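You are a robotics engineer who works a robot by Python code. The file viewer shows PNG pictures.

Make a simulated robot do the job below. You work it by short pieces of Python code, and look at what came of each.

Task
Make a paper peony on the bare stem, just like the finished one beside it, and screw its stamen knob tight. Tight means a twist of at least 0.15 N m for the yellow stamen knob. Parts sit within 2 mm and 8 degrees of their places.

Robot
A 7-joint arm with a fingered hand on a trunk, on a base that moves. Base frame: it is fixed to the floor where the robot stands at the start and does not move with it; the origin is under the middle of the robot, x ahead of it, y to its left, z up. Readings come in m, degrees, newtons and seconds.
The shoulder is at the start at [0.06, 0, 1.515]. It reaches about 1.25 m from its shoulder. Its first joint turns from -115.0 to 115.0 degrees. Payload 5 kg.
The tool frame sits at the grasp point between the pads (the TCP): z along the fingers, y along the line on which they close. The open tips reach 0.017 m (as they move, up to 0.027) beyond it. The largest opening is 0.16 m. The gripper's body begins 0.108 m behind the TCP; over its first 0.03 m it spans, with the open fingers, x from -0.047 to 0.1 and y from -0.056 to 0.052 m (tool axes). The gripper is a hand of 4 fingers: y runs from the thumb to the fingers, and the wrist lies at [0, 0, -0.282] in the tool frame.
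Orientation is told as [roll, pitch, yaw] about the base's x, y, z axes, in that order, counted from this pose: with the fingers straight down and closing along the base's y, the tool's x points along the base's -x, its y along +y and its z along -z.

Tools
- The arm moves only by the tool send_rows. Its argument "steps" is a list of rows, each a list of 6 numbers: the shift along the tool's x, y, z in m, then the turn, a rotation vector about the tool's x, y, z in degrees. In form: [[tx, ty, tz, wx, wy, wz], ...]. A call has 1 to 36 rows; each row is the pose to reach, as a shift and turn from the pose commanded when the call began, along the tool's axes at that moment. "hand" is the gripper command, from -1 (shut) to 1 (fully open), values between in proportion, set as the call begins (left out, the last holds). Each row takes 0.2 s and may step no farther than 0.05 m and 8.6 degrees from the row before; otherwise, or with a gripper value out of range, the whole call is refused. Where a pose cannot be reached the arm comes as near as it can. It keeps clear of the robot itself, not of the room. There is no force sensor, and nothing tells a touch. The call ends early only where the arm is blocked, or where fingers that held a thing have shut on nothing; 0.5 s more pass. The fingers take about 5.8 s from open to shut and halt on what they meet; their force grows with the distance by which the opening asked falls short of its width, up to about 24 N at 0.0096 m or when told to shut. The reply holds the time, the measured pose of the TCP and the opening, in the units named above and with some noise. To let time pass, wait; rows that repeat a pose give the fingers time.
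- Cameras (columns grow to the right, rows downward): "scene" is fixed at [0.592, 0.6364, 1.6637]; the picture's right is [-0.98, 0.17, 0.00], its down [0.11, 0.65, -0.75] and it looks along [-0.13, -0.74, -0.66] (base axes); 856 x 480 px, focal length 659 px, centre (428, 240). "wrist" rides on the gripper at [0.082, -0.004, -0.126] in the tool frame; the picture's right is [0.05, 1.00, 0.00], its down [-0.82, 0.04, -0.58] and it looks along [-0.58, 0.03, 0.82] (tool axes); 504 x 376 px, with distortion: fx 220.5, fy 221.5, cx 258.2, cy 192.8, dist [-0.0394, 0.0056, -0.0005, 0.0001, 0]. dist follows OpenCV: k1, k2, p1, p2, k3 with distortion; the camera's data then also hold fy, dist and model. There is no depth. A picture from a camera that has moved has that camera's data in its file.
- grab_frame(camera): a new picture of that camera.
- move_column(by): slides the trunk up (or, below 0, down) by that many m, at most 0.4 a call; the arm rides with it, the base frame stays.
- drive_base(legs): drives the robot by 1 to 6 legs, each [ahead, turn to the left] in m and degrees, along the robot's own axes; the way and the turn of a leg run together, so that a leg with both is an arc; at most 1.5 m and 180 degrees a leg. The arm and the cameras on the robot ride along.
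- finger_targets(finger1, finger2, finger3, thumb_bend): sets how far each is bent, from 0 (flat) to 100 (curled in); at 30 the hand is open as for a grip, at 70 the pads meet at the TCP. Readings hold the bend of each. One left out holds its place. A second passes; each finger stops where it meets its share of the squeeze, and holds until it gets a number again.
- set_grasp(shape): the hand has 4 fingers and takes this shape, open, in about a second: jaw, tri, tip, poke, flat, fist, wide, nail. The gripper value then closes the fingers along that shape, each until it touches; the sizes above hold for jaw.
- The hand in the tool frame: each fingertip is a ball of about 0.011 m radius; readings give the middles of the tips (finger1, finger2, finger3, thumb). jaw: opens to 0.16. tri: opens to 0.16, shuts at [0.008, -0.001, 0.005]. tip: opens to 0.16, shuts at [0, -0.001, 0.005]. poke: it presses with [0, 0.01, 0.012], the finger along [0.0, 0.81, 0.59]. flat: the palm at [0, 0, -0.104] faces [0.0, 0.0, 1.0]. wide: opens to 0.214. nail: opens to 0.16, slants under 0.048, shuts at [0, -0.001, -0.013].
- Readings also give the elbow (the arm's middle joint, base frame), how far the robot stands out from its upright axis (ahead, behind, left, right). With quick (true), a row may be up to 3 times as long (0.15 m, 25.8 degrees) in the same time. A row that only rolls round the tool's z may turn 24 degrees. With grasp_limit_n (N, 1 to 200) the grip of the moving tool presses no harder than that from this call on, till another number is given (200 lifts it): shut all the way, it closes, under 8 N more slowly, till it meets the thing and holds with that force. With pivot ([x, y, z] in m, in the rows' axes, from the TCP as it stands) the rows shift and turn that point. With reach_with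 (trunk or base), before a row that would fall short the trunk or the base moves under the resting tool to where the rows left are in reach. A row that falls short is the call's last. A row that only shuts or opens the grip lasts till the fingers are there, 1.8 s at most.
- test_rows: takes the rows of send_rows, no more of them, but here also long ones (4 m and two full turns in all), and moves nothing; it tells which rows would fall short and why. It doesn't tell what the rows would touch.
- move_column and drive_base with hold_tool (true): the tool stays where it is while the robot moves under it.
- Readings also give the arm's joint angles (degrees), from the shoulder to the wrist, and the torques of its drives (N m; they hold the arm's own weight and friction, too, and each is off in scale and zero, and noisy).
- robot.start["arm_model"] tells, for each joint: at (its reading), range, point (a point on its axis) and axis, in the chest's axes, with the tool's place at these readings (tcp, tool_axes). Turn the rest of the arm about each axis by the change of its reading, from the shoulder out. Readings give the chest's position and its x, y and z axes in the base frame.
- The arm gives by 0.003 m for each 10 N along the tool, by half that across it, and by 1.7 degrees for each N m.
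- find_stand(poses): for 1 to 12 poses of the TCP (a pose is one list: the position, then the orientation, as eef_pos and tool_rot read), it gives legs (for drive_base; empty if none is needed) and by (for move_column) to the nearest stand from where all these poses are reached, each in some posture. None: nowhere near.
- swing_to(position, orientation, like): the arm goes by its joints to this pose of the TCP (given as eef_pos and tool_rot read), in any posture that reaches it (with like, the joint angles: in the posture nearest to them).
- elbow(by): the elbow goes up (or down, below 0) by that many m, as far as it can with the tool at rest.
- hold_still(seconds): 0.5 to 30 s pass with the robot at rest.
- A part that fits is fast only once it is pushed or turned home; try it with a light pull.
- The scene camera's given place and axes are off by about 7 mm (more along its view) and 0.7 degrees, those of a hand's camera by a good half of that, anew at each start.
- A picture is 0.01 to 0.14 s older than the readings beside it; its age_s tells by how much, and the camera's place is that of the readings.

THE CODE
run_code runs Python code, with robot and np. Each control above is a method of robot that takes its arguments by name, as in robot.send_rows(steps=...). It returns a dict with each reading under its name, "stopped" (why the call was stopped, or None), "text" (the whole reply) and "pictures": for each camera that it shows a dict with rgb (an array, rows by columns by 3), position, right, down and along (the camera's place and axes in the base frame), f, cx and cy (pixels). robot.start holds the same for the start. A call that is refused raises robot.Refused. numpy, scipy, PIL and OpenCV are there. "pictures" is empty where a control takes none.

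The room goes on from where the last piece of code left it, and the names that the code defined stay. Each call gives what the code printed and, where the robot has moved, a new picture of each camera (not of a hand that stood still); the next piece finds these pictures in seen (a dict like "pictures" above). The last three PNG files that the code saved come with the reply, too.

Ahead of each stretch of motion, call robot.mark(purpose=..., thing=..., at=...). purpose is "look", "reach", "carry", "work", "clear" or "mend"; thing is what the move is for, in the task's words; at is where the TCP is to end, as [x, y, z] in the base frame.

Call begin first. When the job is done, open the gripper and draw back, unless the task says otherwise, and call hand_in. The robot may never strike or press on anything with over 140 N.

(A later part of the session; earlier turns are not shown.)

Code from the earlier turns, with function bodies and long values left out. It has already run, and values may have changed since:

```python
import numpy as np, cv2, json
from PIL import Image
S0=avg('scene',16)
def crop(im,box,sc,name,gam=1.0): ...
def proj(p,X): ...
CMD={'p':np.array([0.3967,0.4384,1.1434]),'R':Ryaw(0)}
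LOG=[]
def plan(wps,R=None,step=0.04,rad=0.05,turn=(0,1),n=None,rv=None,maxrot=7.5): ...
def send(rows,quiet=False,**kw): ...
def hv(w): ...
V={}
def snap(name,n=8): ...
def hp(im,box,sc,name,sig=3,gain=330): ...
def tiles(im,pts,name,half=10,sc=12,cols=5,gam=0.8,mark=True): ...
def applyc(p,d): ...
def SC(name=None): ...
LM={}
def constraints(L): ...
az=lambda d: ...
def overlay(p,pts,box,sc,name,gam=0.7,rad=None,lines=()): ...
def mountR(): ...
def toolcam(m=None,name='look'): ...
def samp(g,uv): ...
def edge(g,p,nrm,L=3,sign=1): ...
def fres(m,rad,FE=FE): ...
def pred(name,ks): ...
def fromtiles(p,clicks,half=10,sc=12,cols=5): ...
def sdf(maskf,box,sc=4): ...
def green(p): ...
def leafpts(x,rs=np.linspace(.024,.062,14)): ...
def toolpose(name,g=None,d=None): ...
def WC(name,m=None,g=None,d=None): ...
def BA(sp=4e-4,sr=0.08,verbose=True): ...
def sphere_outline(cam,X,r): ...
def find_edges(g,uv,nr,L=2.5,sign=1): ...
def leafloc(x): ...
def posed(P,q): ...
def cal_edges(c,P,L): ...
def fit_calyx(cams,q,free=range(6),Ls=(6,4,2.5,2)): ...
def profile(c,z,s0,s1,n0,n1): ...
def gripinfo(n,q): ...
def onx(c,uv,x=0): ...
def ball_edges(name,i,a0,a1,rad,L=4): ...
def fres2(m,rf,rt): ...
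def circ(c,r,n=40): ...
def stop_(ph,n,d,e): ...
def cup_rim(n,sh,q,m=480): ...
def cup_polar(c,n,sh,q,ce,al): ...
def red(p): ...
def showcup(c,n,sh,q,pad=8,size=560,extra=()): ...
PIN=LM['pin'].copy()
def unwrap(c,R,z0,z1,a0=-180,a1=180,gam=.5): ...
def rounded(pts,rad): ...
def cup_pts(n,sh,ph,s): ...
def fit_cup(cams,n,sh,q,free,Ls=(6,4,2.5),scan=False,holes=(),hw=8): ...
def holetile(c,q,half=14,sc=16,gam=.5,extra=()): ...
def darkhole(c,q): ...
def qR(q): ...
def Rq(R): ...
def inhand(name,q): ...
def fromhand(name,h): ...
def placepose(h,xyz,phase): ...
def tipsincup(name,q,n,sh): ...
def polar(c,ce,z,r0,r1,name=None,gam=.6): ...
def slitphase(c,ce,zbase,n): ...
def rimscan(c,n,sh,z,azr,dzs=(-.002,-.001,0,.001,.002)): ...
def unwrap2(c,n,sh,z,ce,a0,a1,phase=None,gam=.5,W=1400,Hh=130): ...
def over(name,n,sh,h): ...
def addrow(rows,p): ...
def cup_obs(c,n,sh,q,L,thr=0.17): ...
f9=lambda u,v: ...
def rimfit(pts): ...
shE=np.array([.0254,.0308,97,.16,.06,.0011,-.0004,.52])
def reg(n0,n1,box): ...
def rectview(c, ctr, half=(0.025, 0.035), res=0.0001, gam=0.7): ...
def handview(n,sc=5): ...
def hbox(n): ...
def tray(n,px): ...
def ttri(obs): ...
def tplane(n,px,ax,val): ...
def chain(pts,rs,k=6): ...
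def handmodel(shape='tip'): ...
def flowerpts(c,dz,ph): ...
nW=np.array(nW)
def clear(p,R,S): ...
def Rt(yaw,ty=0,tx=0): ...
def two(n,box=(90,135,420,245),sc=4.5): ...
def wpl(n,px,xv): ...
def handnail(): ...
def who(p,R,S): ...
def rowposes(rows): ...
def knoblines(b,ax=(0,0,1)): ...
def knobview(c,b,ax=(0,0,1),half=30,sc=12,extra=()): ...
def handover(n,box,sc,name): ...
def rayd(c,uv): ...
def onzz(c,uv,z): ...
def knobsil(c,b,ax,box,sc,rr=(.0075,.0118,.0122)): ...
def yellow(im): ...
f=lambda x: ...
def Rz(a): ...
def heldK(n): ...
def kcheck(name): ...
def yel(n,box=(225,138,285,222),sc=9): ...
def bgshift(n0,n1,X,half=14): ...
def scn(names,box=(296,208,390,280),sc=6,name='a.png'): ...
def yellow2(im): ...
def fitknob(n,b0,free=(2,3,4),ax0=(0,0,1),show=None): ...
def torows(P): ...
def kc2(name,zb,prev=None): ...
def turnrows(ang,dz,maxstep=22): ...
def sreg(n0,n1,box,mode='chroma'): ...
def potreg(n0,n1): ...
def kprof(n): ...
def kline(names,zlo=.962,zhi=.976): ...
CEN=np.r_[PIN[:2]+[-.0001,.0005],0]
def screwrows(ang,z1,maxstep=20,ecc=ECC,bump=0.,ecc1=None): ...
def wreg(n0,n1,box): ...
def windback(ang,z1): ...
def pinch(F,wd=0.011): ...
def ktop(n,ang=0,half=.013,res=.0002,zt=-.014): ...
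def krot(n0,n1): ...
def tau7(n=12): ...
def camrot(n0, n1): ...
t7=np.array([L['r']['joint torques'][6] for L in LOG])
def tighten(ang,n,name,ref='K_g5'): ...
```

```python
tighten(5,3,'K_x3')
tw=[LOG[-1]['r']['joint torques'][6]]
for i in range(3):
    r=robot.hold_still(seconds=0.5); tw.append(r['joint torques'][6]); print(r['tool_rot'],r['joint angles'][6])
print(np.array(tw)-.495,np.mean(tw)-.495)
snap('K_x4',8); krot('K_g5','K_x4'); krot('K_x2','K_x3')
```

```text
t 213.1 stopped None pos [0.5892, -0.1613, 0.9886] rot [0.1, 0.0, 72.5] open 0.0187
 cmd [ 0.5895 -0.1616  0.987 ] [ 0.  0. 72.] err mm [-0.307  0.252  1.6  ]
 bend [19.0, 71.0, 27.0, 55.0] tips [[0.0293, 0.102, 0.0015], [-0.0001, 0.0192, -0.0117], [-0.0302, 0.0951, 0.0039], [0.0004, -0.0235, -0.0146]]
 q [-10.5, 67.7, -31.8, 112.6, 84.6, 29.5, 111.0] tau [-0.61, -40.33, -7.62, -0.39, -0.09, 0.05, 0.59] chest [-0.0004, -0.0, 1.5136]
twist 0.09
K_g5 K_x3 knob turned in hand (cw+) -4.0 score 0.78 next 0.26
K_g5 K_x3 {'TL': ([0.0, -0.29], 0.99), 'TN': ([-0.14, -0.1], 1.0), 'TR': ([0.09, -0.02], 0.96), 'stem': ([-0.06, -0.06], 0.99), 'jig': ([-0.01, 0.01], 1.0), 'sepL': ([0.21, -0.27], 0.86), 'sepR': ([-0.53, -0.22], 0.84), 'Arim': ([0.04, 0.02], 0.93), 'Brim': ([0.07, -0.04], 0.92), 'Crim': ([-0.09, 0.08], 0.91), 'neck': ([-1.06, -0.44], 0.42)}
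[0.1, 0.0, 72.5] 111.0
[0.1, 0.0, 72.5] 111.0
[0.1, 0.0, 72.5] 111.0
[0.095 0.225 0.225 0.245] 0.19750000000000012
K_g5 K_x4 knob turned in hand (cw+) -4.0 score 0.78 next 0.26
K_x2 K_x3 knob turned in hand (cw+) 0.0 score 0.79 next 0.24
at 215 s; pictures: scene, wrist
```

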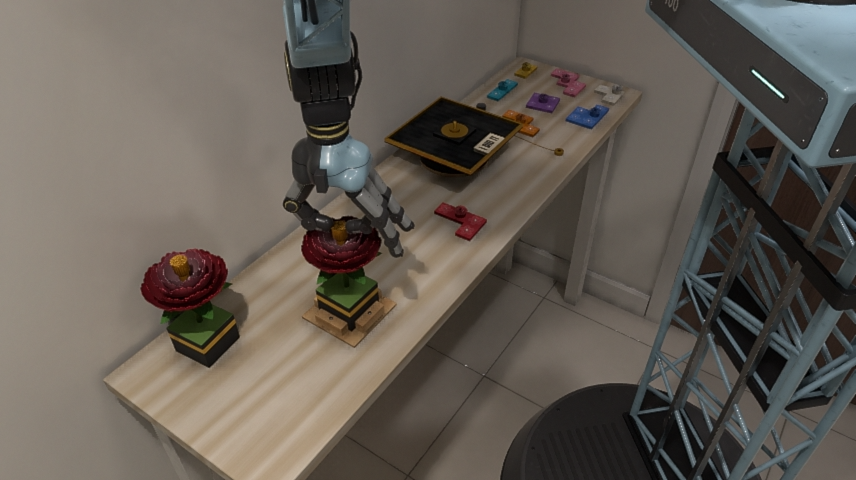

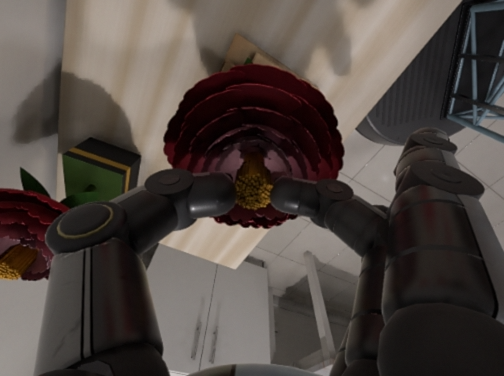

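```python
rows=np.zeros((6,6)); rows[:,5]=[1,3,5.5,8,10.5,12]
r=send(rows,grasp_limit_n=22); tw=[r['joint torques'][6]]
snap('K_x5',8); krot('K_x4','K_x5'); krot('K_g5','K_x5'); potreg('K_g5','K_x5')
for i in range(2):
    r=robot.hold_still(seconds=0.5); tw.append(r['joint torques'][6]); print(r['tool_rot'],r['joint angles'][6])
print(np.array(tw)-.495,np.mean(tw)-.495)
Image.fromarray(np.hstack([yel('K_x4',box=(215,138,295,222),sc=7),yel('K_x5',box=(215,138,295,222),sc=7)])).save('a.png')
```

```text
t 216.0 stopped None pos [0.5894, -0.1627, 0.9885] rot [0.1, 0.1, 60.7] open 0.0188
 cmd [ 0.5895 -0.1616  0.987 ] [ 0.  0. 60.] err mm [-0.107 -1.148  1.5  ]
 bend [19.0, 71.0, 27.0, 55.0] tips [[0.0293, 0.102, 0.0015], [-0.0001, 0.0192, -0.0117], [-0.0302, 0.0951, 0.0039], [0.0004, -0.0235, -0.0146]]
 q [-10.9, 68.0, -32.2, 112.5, 84.4, 29.8, 123.2] tau [-1.05, -42.19, -7.44, -1.94, 0.32, 0.28, 0.66] chest [-0.0005, 0.0003, 1.5136]
K_x4 K_x5 knob turned in hand (cw+) -0.8 score 0.82 next 0.27
K_g5 K_x5 knob turned in hand (cw+) -4.8 score 0.88 next 0.25
K_g5 K_x5 {'TL': ([0.01, -0.27], 0.99), 'TN': ([-0.15, -0.11], 1.0), 'TR': ([-0.0, 0.03], 1.0), 'stem': ([-0.04, -0.12], 0.98), 'jig': ([-0.01, 0.01], 1.0), 'sepL': ([0.22, -0.28], 0.88), 'sepR': ([-0.6, -0.44], 0.88), 'Arim': ([-0.03, -0.01], 0.92), 'Brim': ([-0.21, -0.08], 0.88), 'Crim': ([-0.36, -0.04], 0.79), 'neck': ([-1.07, 0.25], 0.32)}
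[0.1, 0.1, 60.8] 123.2
[0.1, 0.1, 60.8] 123.1
[0.165 0.305 0.305] 0.2583333333333333
at 217 s; pictures: scene, wrist, a.png
```

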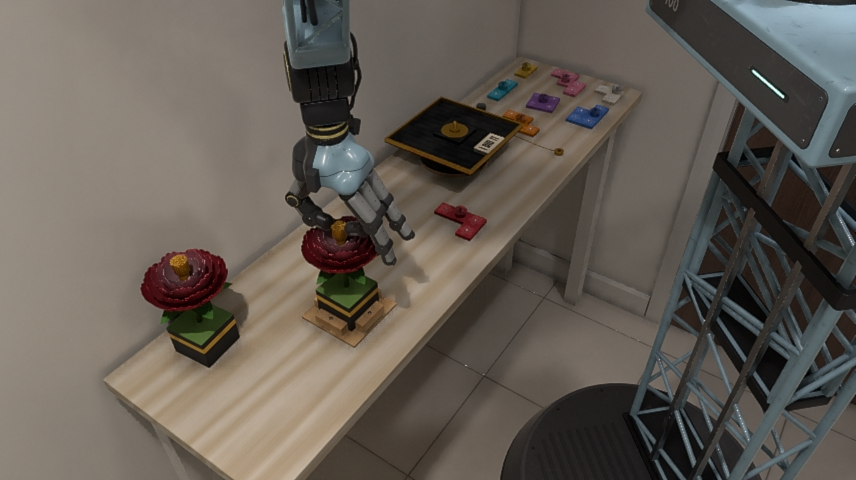

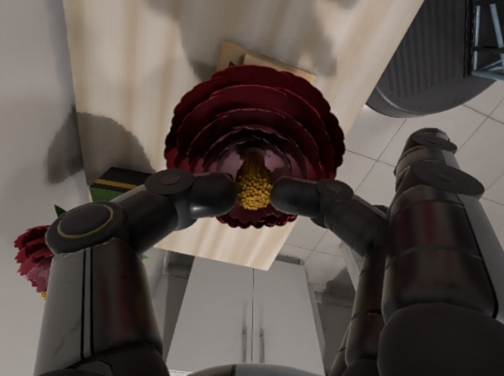

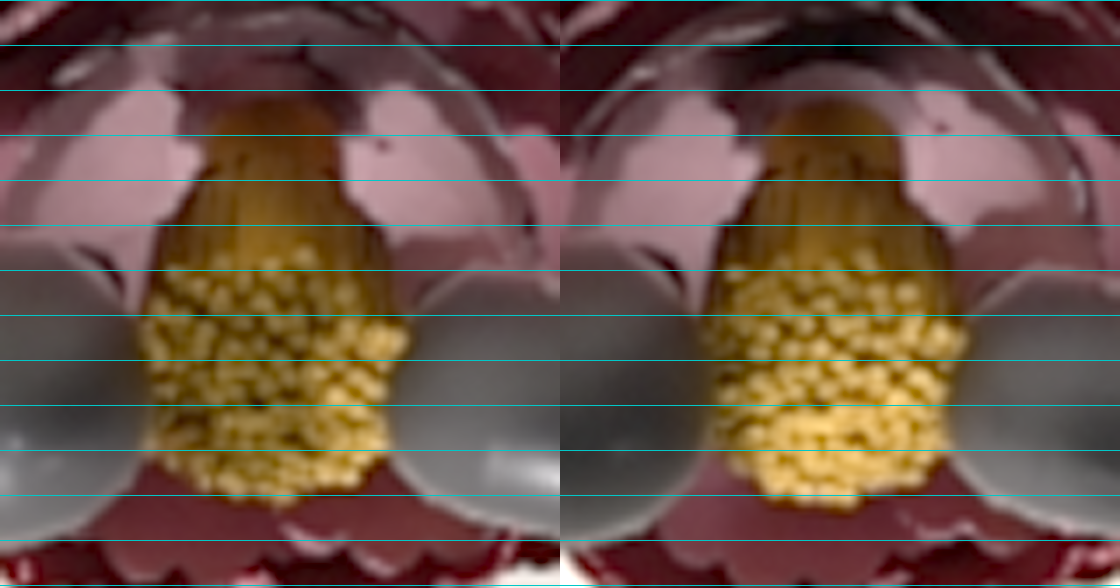

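```python
tgt=CMD['p']+[-0.04,0.04,0.16]
robot.mark(purpose='clear',thing='yellow stamen knob',at=[float(x) for x in tgt])
send([[0,0,0,0,0,0]],hand=hv(0.028))
kc2('K_o6',.9575); krot('K_x5','K_o6'); krot('K_o5','K_o6')
assert LOG[-1]['r']['opening']>0.025
send(plan([CMD['p']+[0,0,.07],tgt],step=0.035,rad=[.04]),hand=hv(0.08),grasp_limit_n=200)
snap('END',20); potreg('K_pre','END'); potreg('K_o6','END')
crop(V['END']['s']['rgbf'],(125,195,410,375),5,'b.png',gam=.6)
scn(['K_pre','END'],sc=8,name='c.png')
```

```text
t 218.5 stopped None pos [0.5892, -0.1628, 0.9884] rot [0.1, 0.0, 60.2] open 0.0281
 cmd [ 0.5895 -0.1616  0.987 ] [ 0.  0. 60.] err mm [-0.307 -1.248  1.4  ]
 bend [8.0, 68.0, 6.0, 53.0] tips [[0.0294, 0.1168, -0.0083], [0.0, 0.024, -0.0126], [-0.0307, 0.1187, -0.01], [-0.0002, -0.0265, -0.0148]]
 q [-10.9, 68.0, -32.2, 112.5, 84.5, 29.8, 123.6] tau [-1.28, -43.51, -7.26, -2.65, 0.13, 0.22, 0.52] chest [-0.0005, 0.0003, 1.5136]
K_x5 K_o6 knob turned in hand (cw+) -2.0 score 0.85 next 0.24
K_o5 K_o6 knob turned in hand (cw+) 33.0 score 0.67 next 0.26
t 220.5 stopped None pos [0.5506, -0.1221, 1.148] rot [0.0, 0.0, 60.2] open 0.0798
 cmd [ 0.5495 -0.1216  1.147 ] [ 0.  0. 60.] err mm [ 1.093 -0.548  1.   ]
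 bend [3.0, 50.0, 2.0, 50.0] tips [[0.0299, 0.1222, -0.0116], [0.0001, 0.0512, 0.0053], [-0.0302, 0.1238, -0.0148], [-0.0006, -0.0531, 0.0044]]
 q [-22.4, 50.6, -42.9, 126.4, 71.5, 33.7, 133.6] tau [-0.57, -36.08, -7.49, -5.11, 0.04, 0.24, 0.41] chest [0.0, -0.0002, 1.5135]
K_pre END {'TL': ([-0.05, -0.36], 0.98), 'TN': ([-0.48, 0.07], 0.99), 'TR': ([-0.14, 0.55], 0.92), 'stem': ([0.06, -0.07], 0.99), 'jig': ([-0.0, 0.03], 1.0), 'sepL': ([-0.15, -0.39], 0.86), 'sepR': ([-0.95, 0.35], 0.9), 'Arim': ([-0.87, 0.01], 0.92), 'Brim': ([-0.67, -0.01], 0.83), 'Crim': ([-0.45, 0.03], 0.84), 'neck': ([-0.17, 0.75], 0.34)}
K_o6 END {'TL': ([-0.0, -0.0], 1.0), 'TN': ([-0.01, -0.01], 1.0), 'TR': ([0.1, -0.05], 0.96), 'stem': ([-0.02, 0.05], 0.99), 'jig': ([-0.01, 0.01], 1.0), 'sepL': ([-0.01, 0.02], 1.0), 'sepR': ([0.07, -0.0], 0.96), 'Arim': ([-0.02, -0.06], 0.96), 'Brim': ([-0.02, -0.0], 0.99), 'Crim': ([-0.24, -0.05], 0.94), 'neck': ([0.09, -0.07], 0.96)}
at 221 s; pictures: scene, wrist, a.png, b.png, c.png
```

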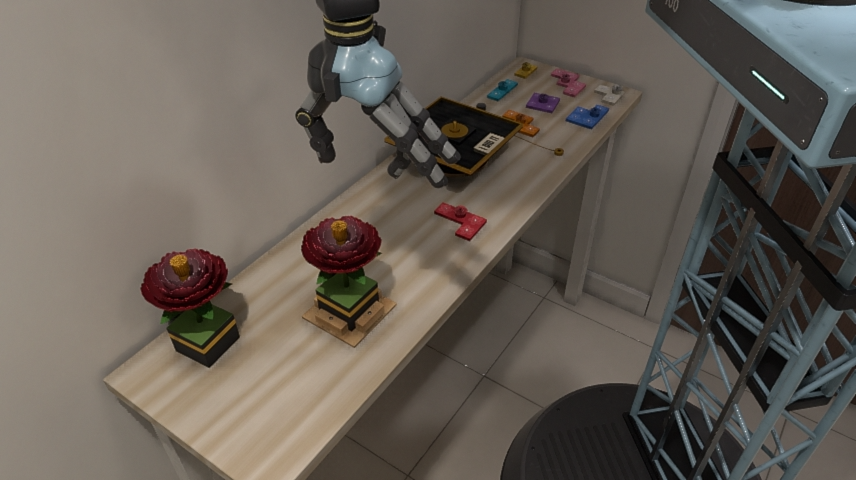

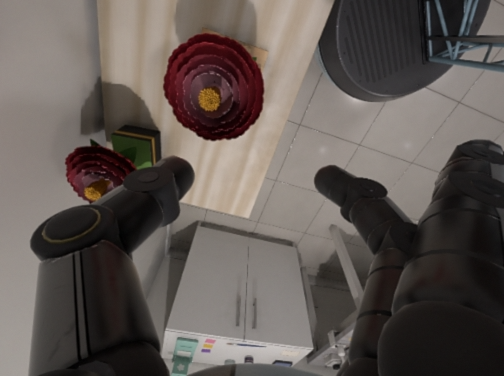

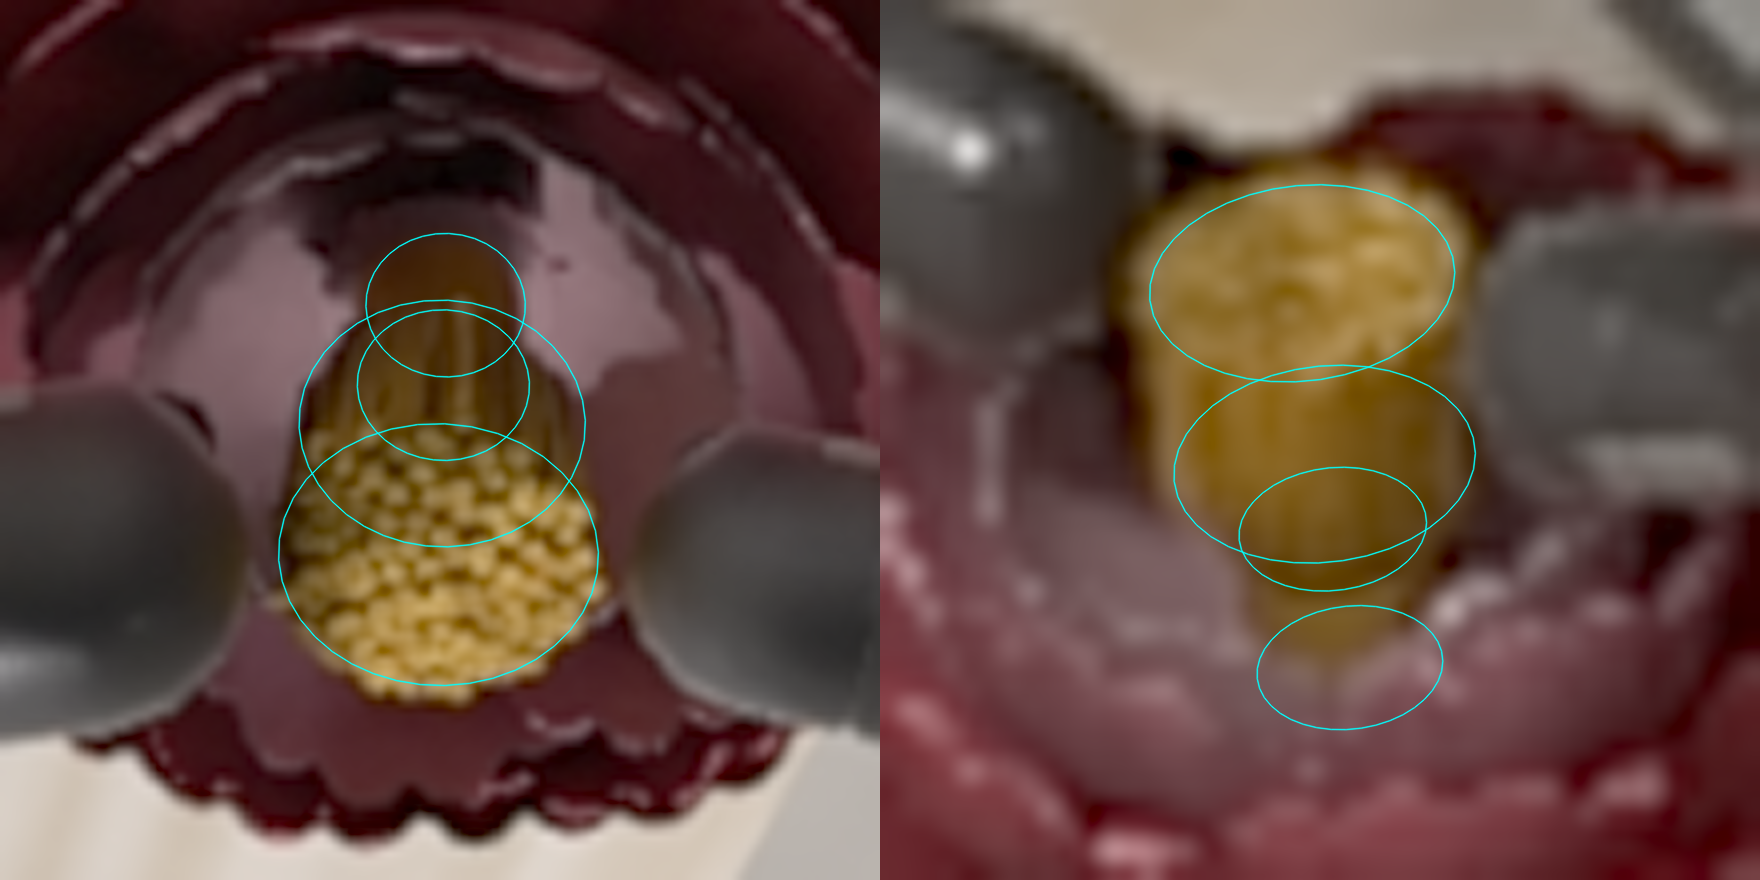

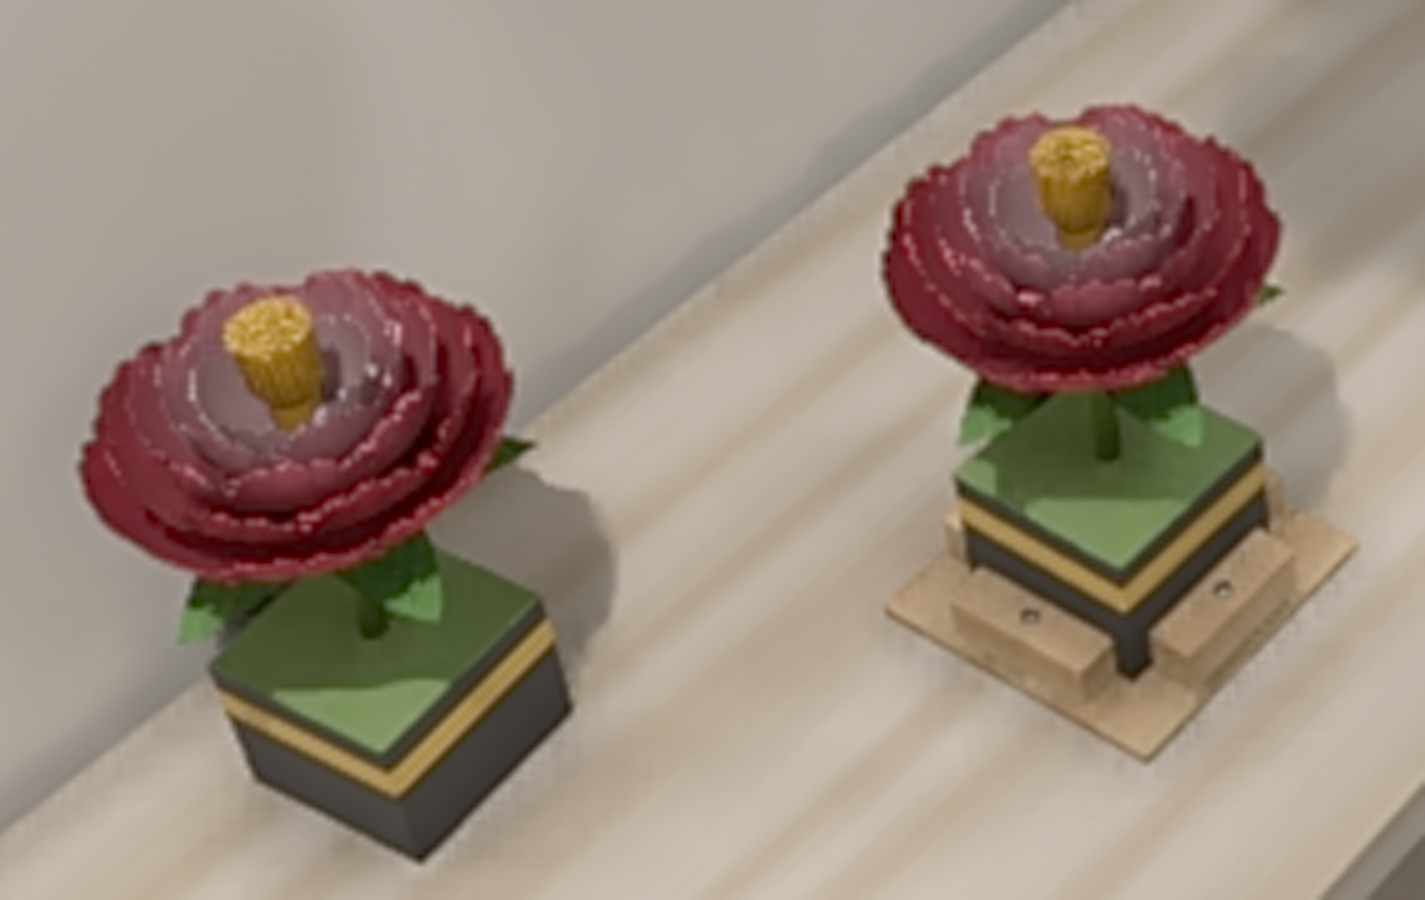

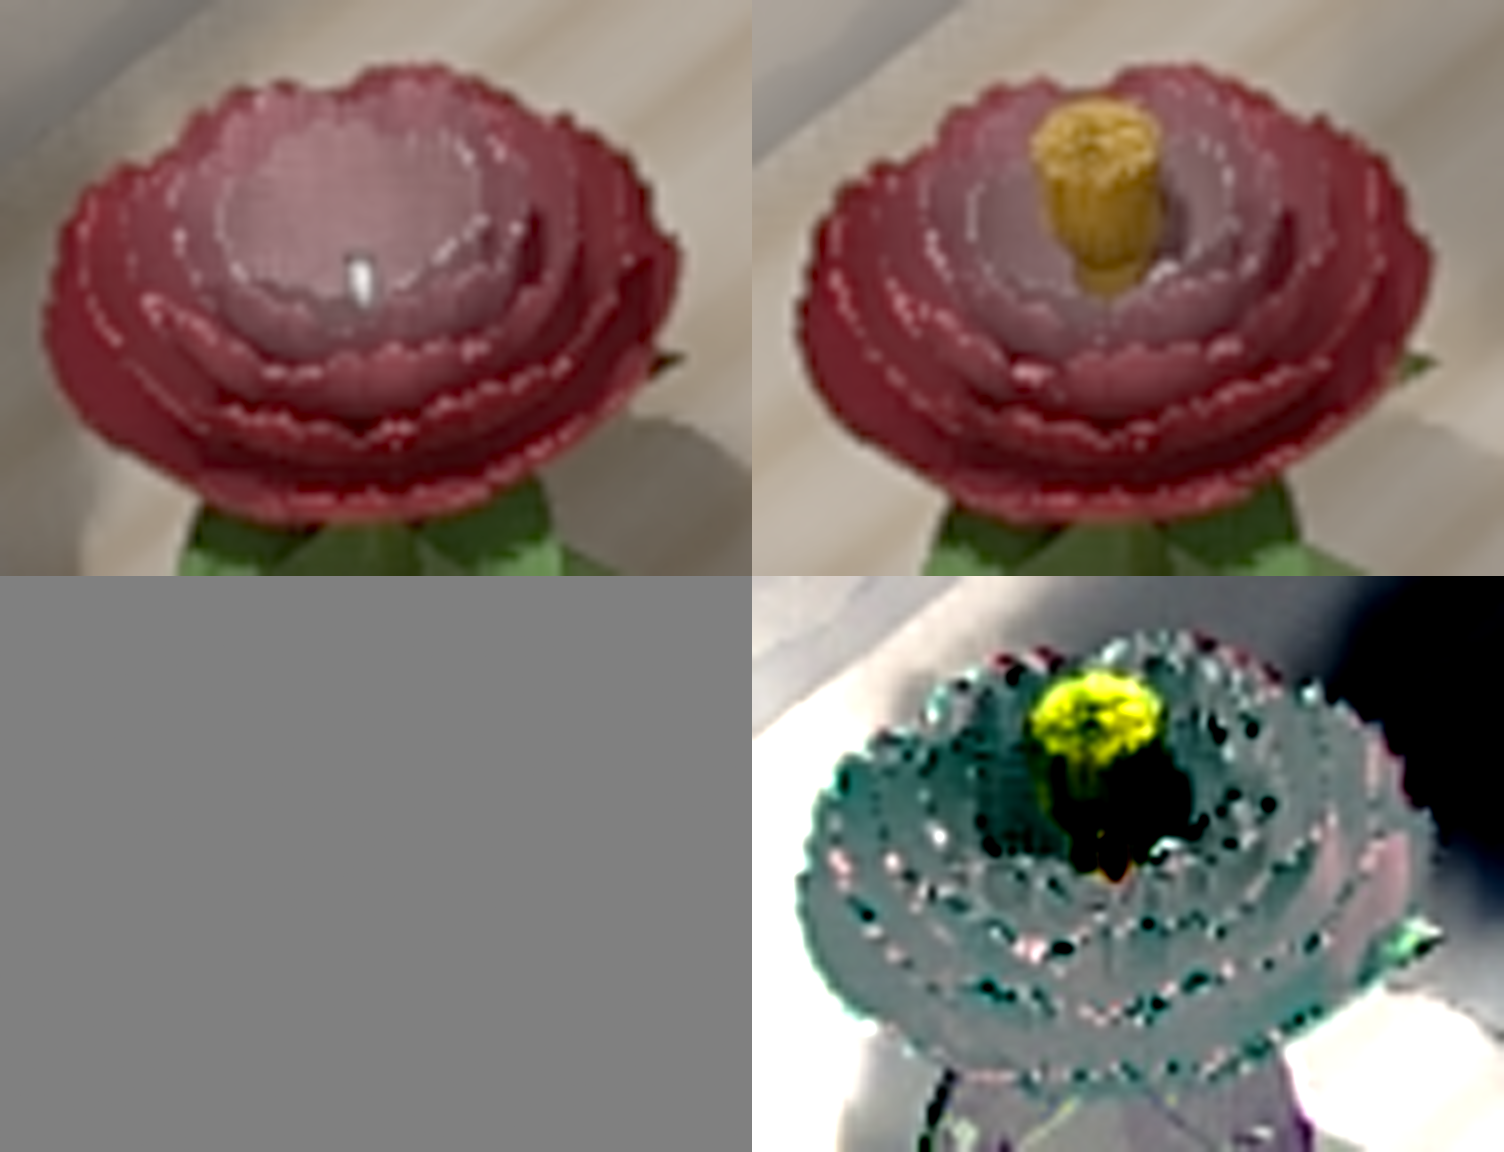

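```python
def topview(c,ce,z,half,size=520,gam=.5,gain=1.5):
    a=np.linspace(-half,half,size); A,B=np.meshgrid(a,-a); X=np.stack([ce[0]+A,ce[1]+B,z+0*A],-1)
    uv=proj(c,X.reshape(-1,3)).reshape(size,size,2)-.5
    im=cv2.remap(c['rgbf'].astype(np.float32),uv[...,0].astype(np.float32),uv[...,1].astype(np.float32),cv2.INTER_CUBIC)
    return np.ascontiguousarray((255*(np.clip(im*gain,0,255)/255)**gam).astype(np.uint8))
def spokes(o,angs,r0,r1):
    h=o.shape[0]/2
    for a in np.radians(angs): cv2.line(o,(int(h+r0*h*np.cos(a)),int(h-r0*h*np.sin(a))),(int(h+r1*h*np.cos(a)),int(h-r1*h*np.sin(a))),(0,255,255),1,cv2.LINE_AA)
    return o
ce=PIN[:2]+nW[:2]*.0005
Image.fromarray(np.hstack([spokes(topview(WC(n),ce,.954,.022),ph+36+72*np.arange(5),.75,1) for n,ph in (('E_up',65.4),('K_g5',64.7),('K_o6',64.3))])).save('a.png')
# rim unwraps: angle measured from each pot's own direction
def rimunwrap(c,ce,rho,z0,z1,a0):
    a=np.radians(a0+np.arange(0,360,.25)); z=np.linspace(z1,z0,110); A,Z=np.meshgrid(a,z); X=np.stack([ce[0]+rho*np.cos(A),ce[1]+rho*np.sin(A),Z],-1)
    uv=proj(c,X.reshape(-1,3)).reshape(*A.shape,2)-.5
    im=cv2.remap(c['rgbf'].astype(np.float32),uv[...,0].astype(np.float32),uv[...,1].astype(np.float32),cv2.INTER_CUBIC)
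    o=np.ascontiguousarray((255*(np.clip(im*1.4,0,255)/255)**.65).astype(np.uint8))
    for k in range(0,1440,40): cv2.line(o,(k,0),(k,8),(0,255,255),1)
    return o
cs=SC('END'); S=[]
for rho,zt in ((.0254,.9835),(.0345,.988),(.0447,.983),(.0547,.9745)):
    S+=[rimunwrap(cs,PIN,rho,zt-.015,zt+.005,44.3),rimunwrap(cs,LM['mknob'],rho,zt-.0205,zt-.0005,50.7),np.zeros((8,1440,3),np.uint8)]
Image.fromarray(np.vstack(S)).save('b.png')
s0=S0['rgbf'] if isinstance(S0,dict) and 'rgbf' in S0 else np.array(robot.start['pictures']['scene']['rgb'],float)
Image.fromarray(np.vstack([s0,V['END']['s']['rgbf']]).clip(0,255).astype(np.uint8)).save('c.png')
```

```text
at 221 s; pictures: a.png, b.png, c.png
```

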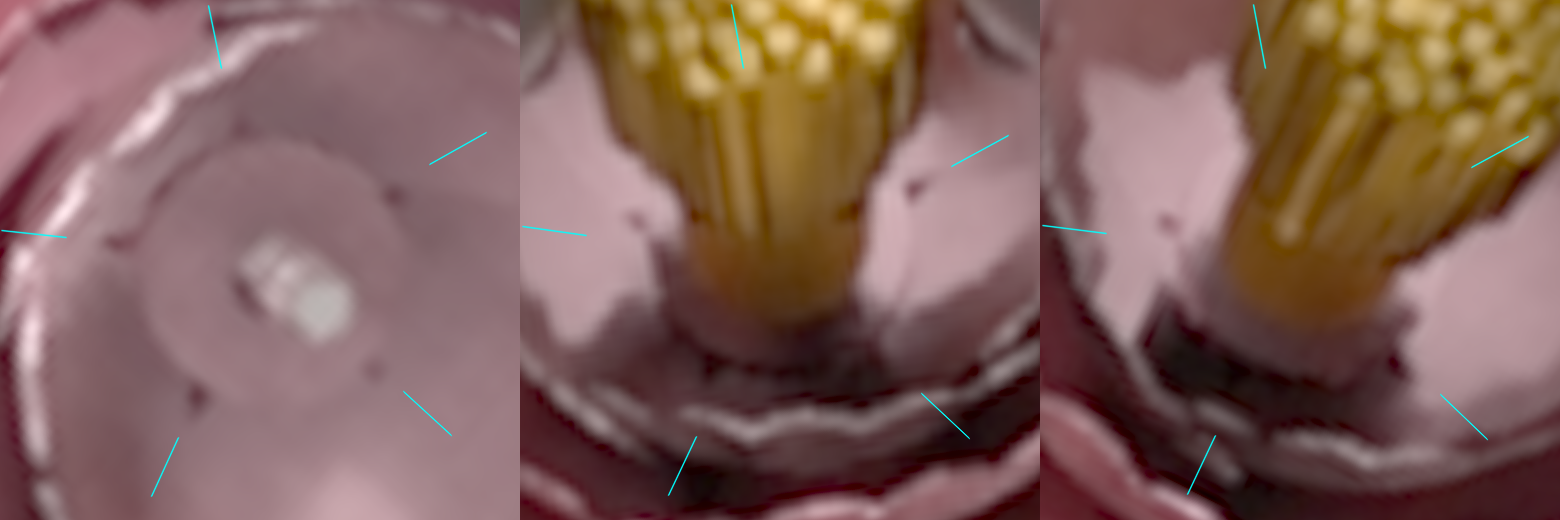

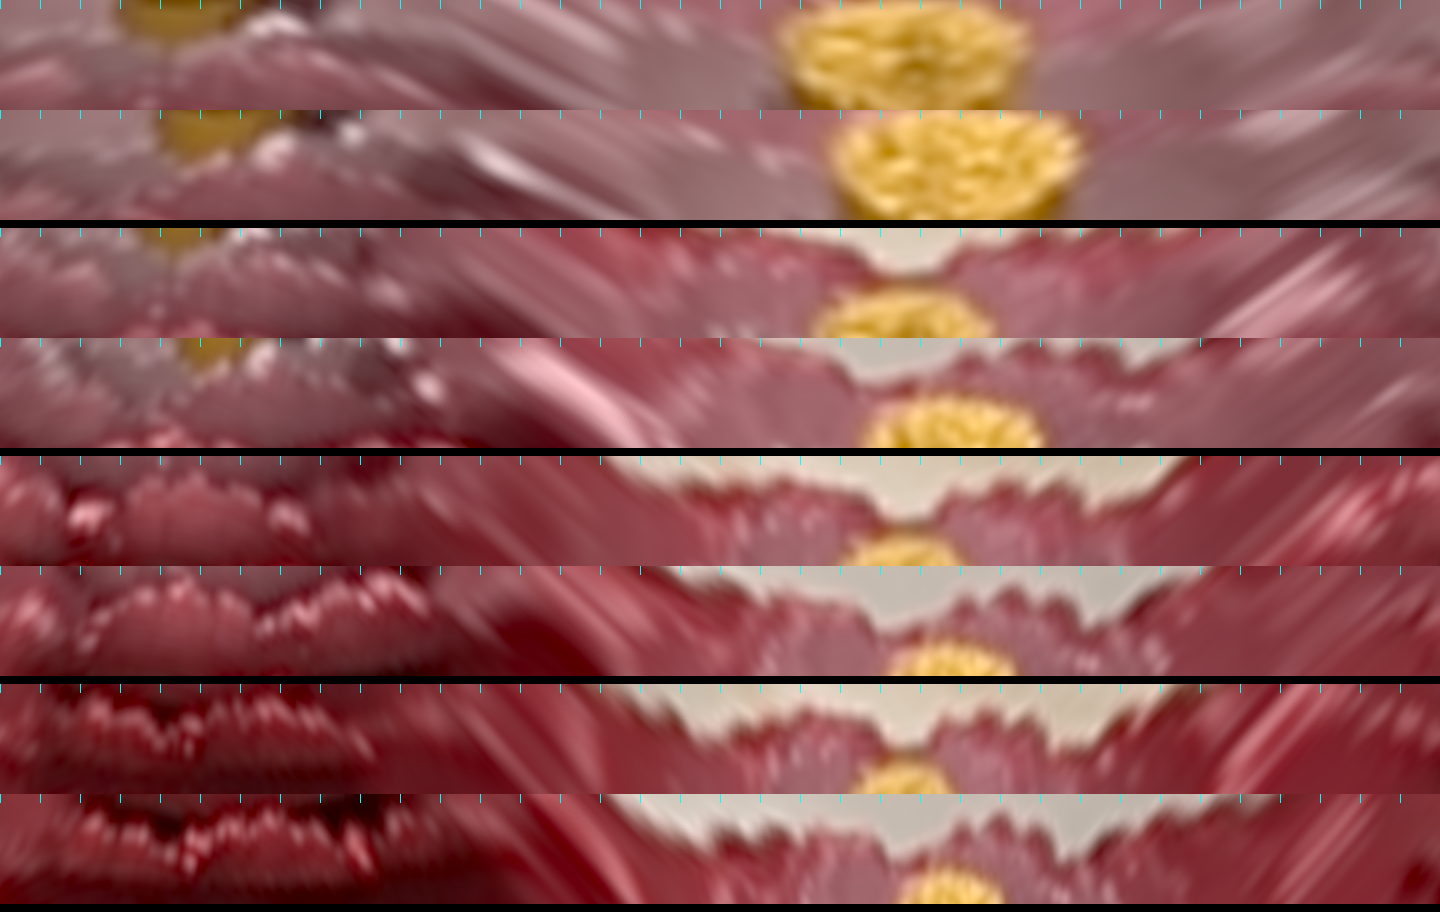

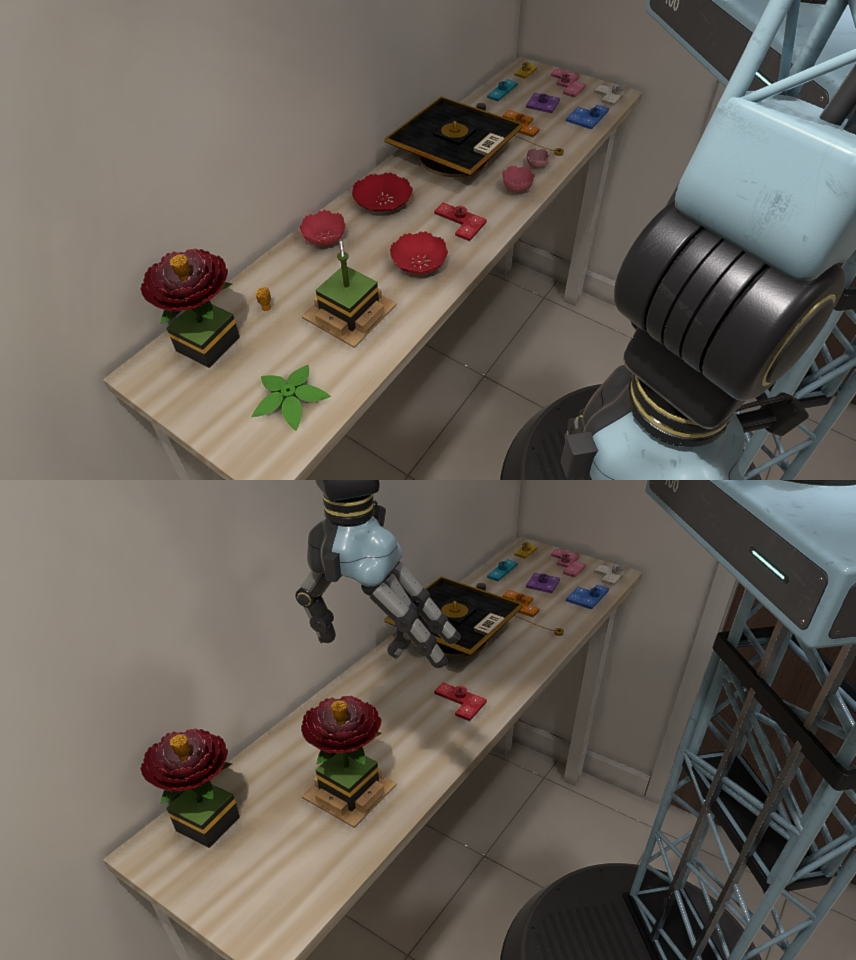

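```python
def polarz(c,ce,z,r0,r1,a0,h=120,gain=1.6):
    a=np.radians(a0+np.arange(0,360,.25)); r=np.linspace(r1,r0,h); A,Rr=np.meshgrid(a,r); X=np.stack([ce[0]+Rr*np.cos(A),ce[1]+Rr*np.sin(A),z+0*A],-1)
    uv=proj(c,X.reshape(-1,3)).reshape(*A.shape,2)-.5
    im=cv2.remap(c['rgbf'].astype(np.float32),uv[...,0].astype(np.float32),uv[...,1].astype(np.float32),cv2.INTER_CUBIC)
    o=np.ascontiguousarray((255*(np.clip(im*gain,0,255)/255)**.6).astype(np.uint8))
    for k in range(0,1440,40): cv2.line(o,(k,0),(k,8),(0,255,255),1)
    return o
ims=[]
for n,ph in (('E_up',65.3),('K_w1',65.3),('K_o5',62),('K_o6',61.5),('END',61.5)):
    ims.append(showcup(WC(n),5,shE,np.r_[ce,.9528,0,0,ph],size=560,pad=8 if n!='END' else 4))
ims.append(showcup(WC('look'),5,shE,np.r_[LM['mknob'][:2],.9473,0,0,50.7+92],size=560,pad=8))
ims=[(255*np.clip(i/255*1.5,0,1)).astype(np.uint8) for i in ims]
Image.fromarray(np.vstack([np.hstack(ims[:3]),np.hstack(ims[3:])])).save('a.png')
Image.fromarray(np.vstack([np.hstack([spokes(topview(WC(n),ce,.954,.018,size=420,gain=2.5),65.3+36+72*np.arange(5),.85,1) for n in ns]) for ns in (('K_w1','K_t4','K_o5','K_o6'),('K_w2','K_w4','K_w5','K_x1'))])).save('b.png')
```

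```text
at 221 s; pictures: a.png, b.png
```

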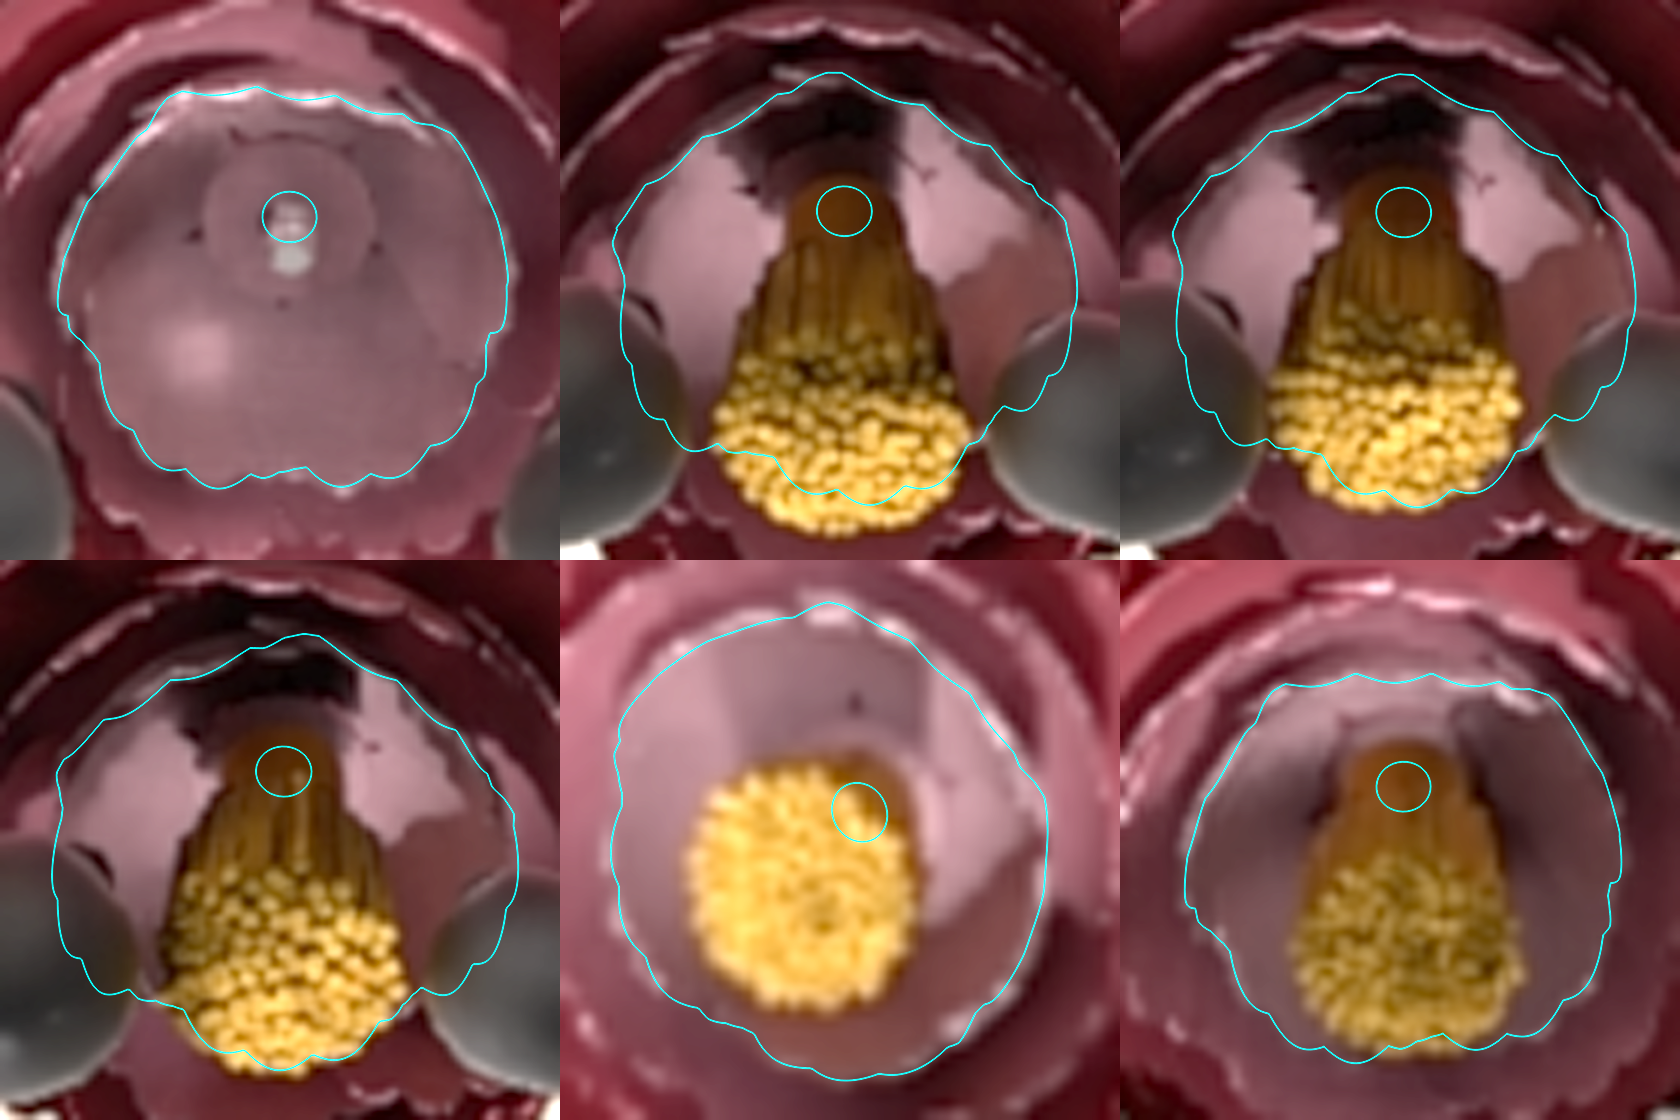

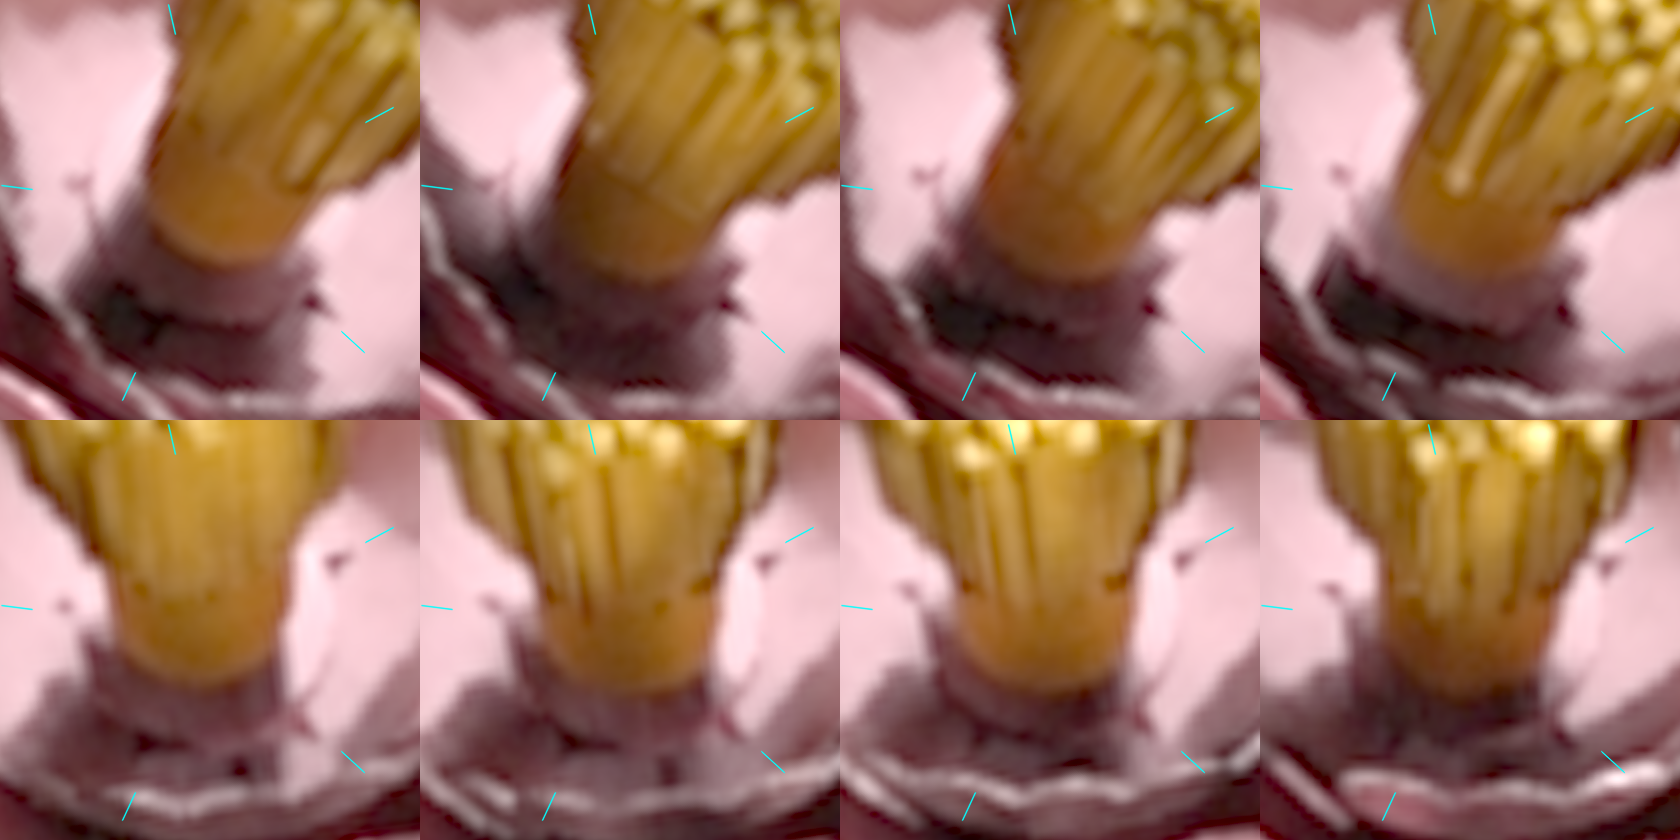

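```python
MK=LM['mknob'][:2]
def enh(o):
    g=o.astype(np.float32).mean(-1); g=g-cv2.GaussianBlur(g,(0,0),22); return np.ascontiguousarray(np.dstack([np.clip(128+5*g,0,255)]*3).astype(np.uint8))
A=[topview(WC('look'),MK,.9485,.018,size=540,gain=2),topview(WC('END'),ce,.954,.018,size=540,gain=2),topview(WC('E_up'),ce,.954,.018,size=540,gain=2)]
Image.fromarray(np.vstack([np.hstack(A),np.hstack([spokes(enh(a),ph+36+72*np.arange(5),.85,1) for a,ph in zip(A,(142.7,64.3,65.4))])])).save('a.png')
B=[topview(WC('look'),MK,.977,.032,size=540,gain=2),topview(WC('END'),ce,.9825,.032,size=540,gain=2),topview(WC('E_up'),ce,.9825,.032,size=540,gain=2)]
Image.fromarray(np.vstack([np.hstack(B),np.hstack([spokes(enh(a),ph+72*np.arange(5),.85,1) for a,ph in zip(B,(142.7,64.3,65.4))])])).save('b.png')
for k in ('m0','m1','m2'): d=LM[k][:2]-MK; print(k,np.degrees(np.arctan2(d[1],d[0]))%72)
```

```text
m0 50.925888831943254
m1 49.89546909656201
m2 51.70675544418981
at 221 s; pictures: a.png, b.png
```

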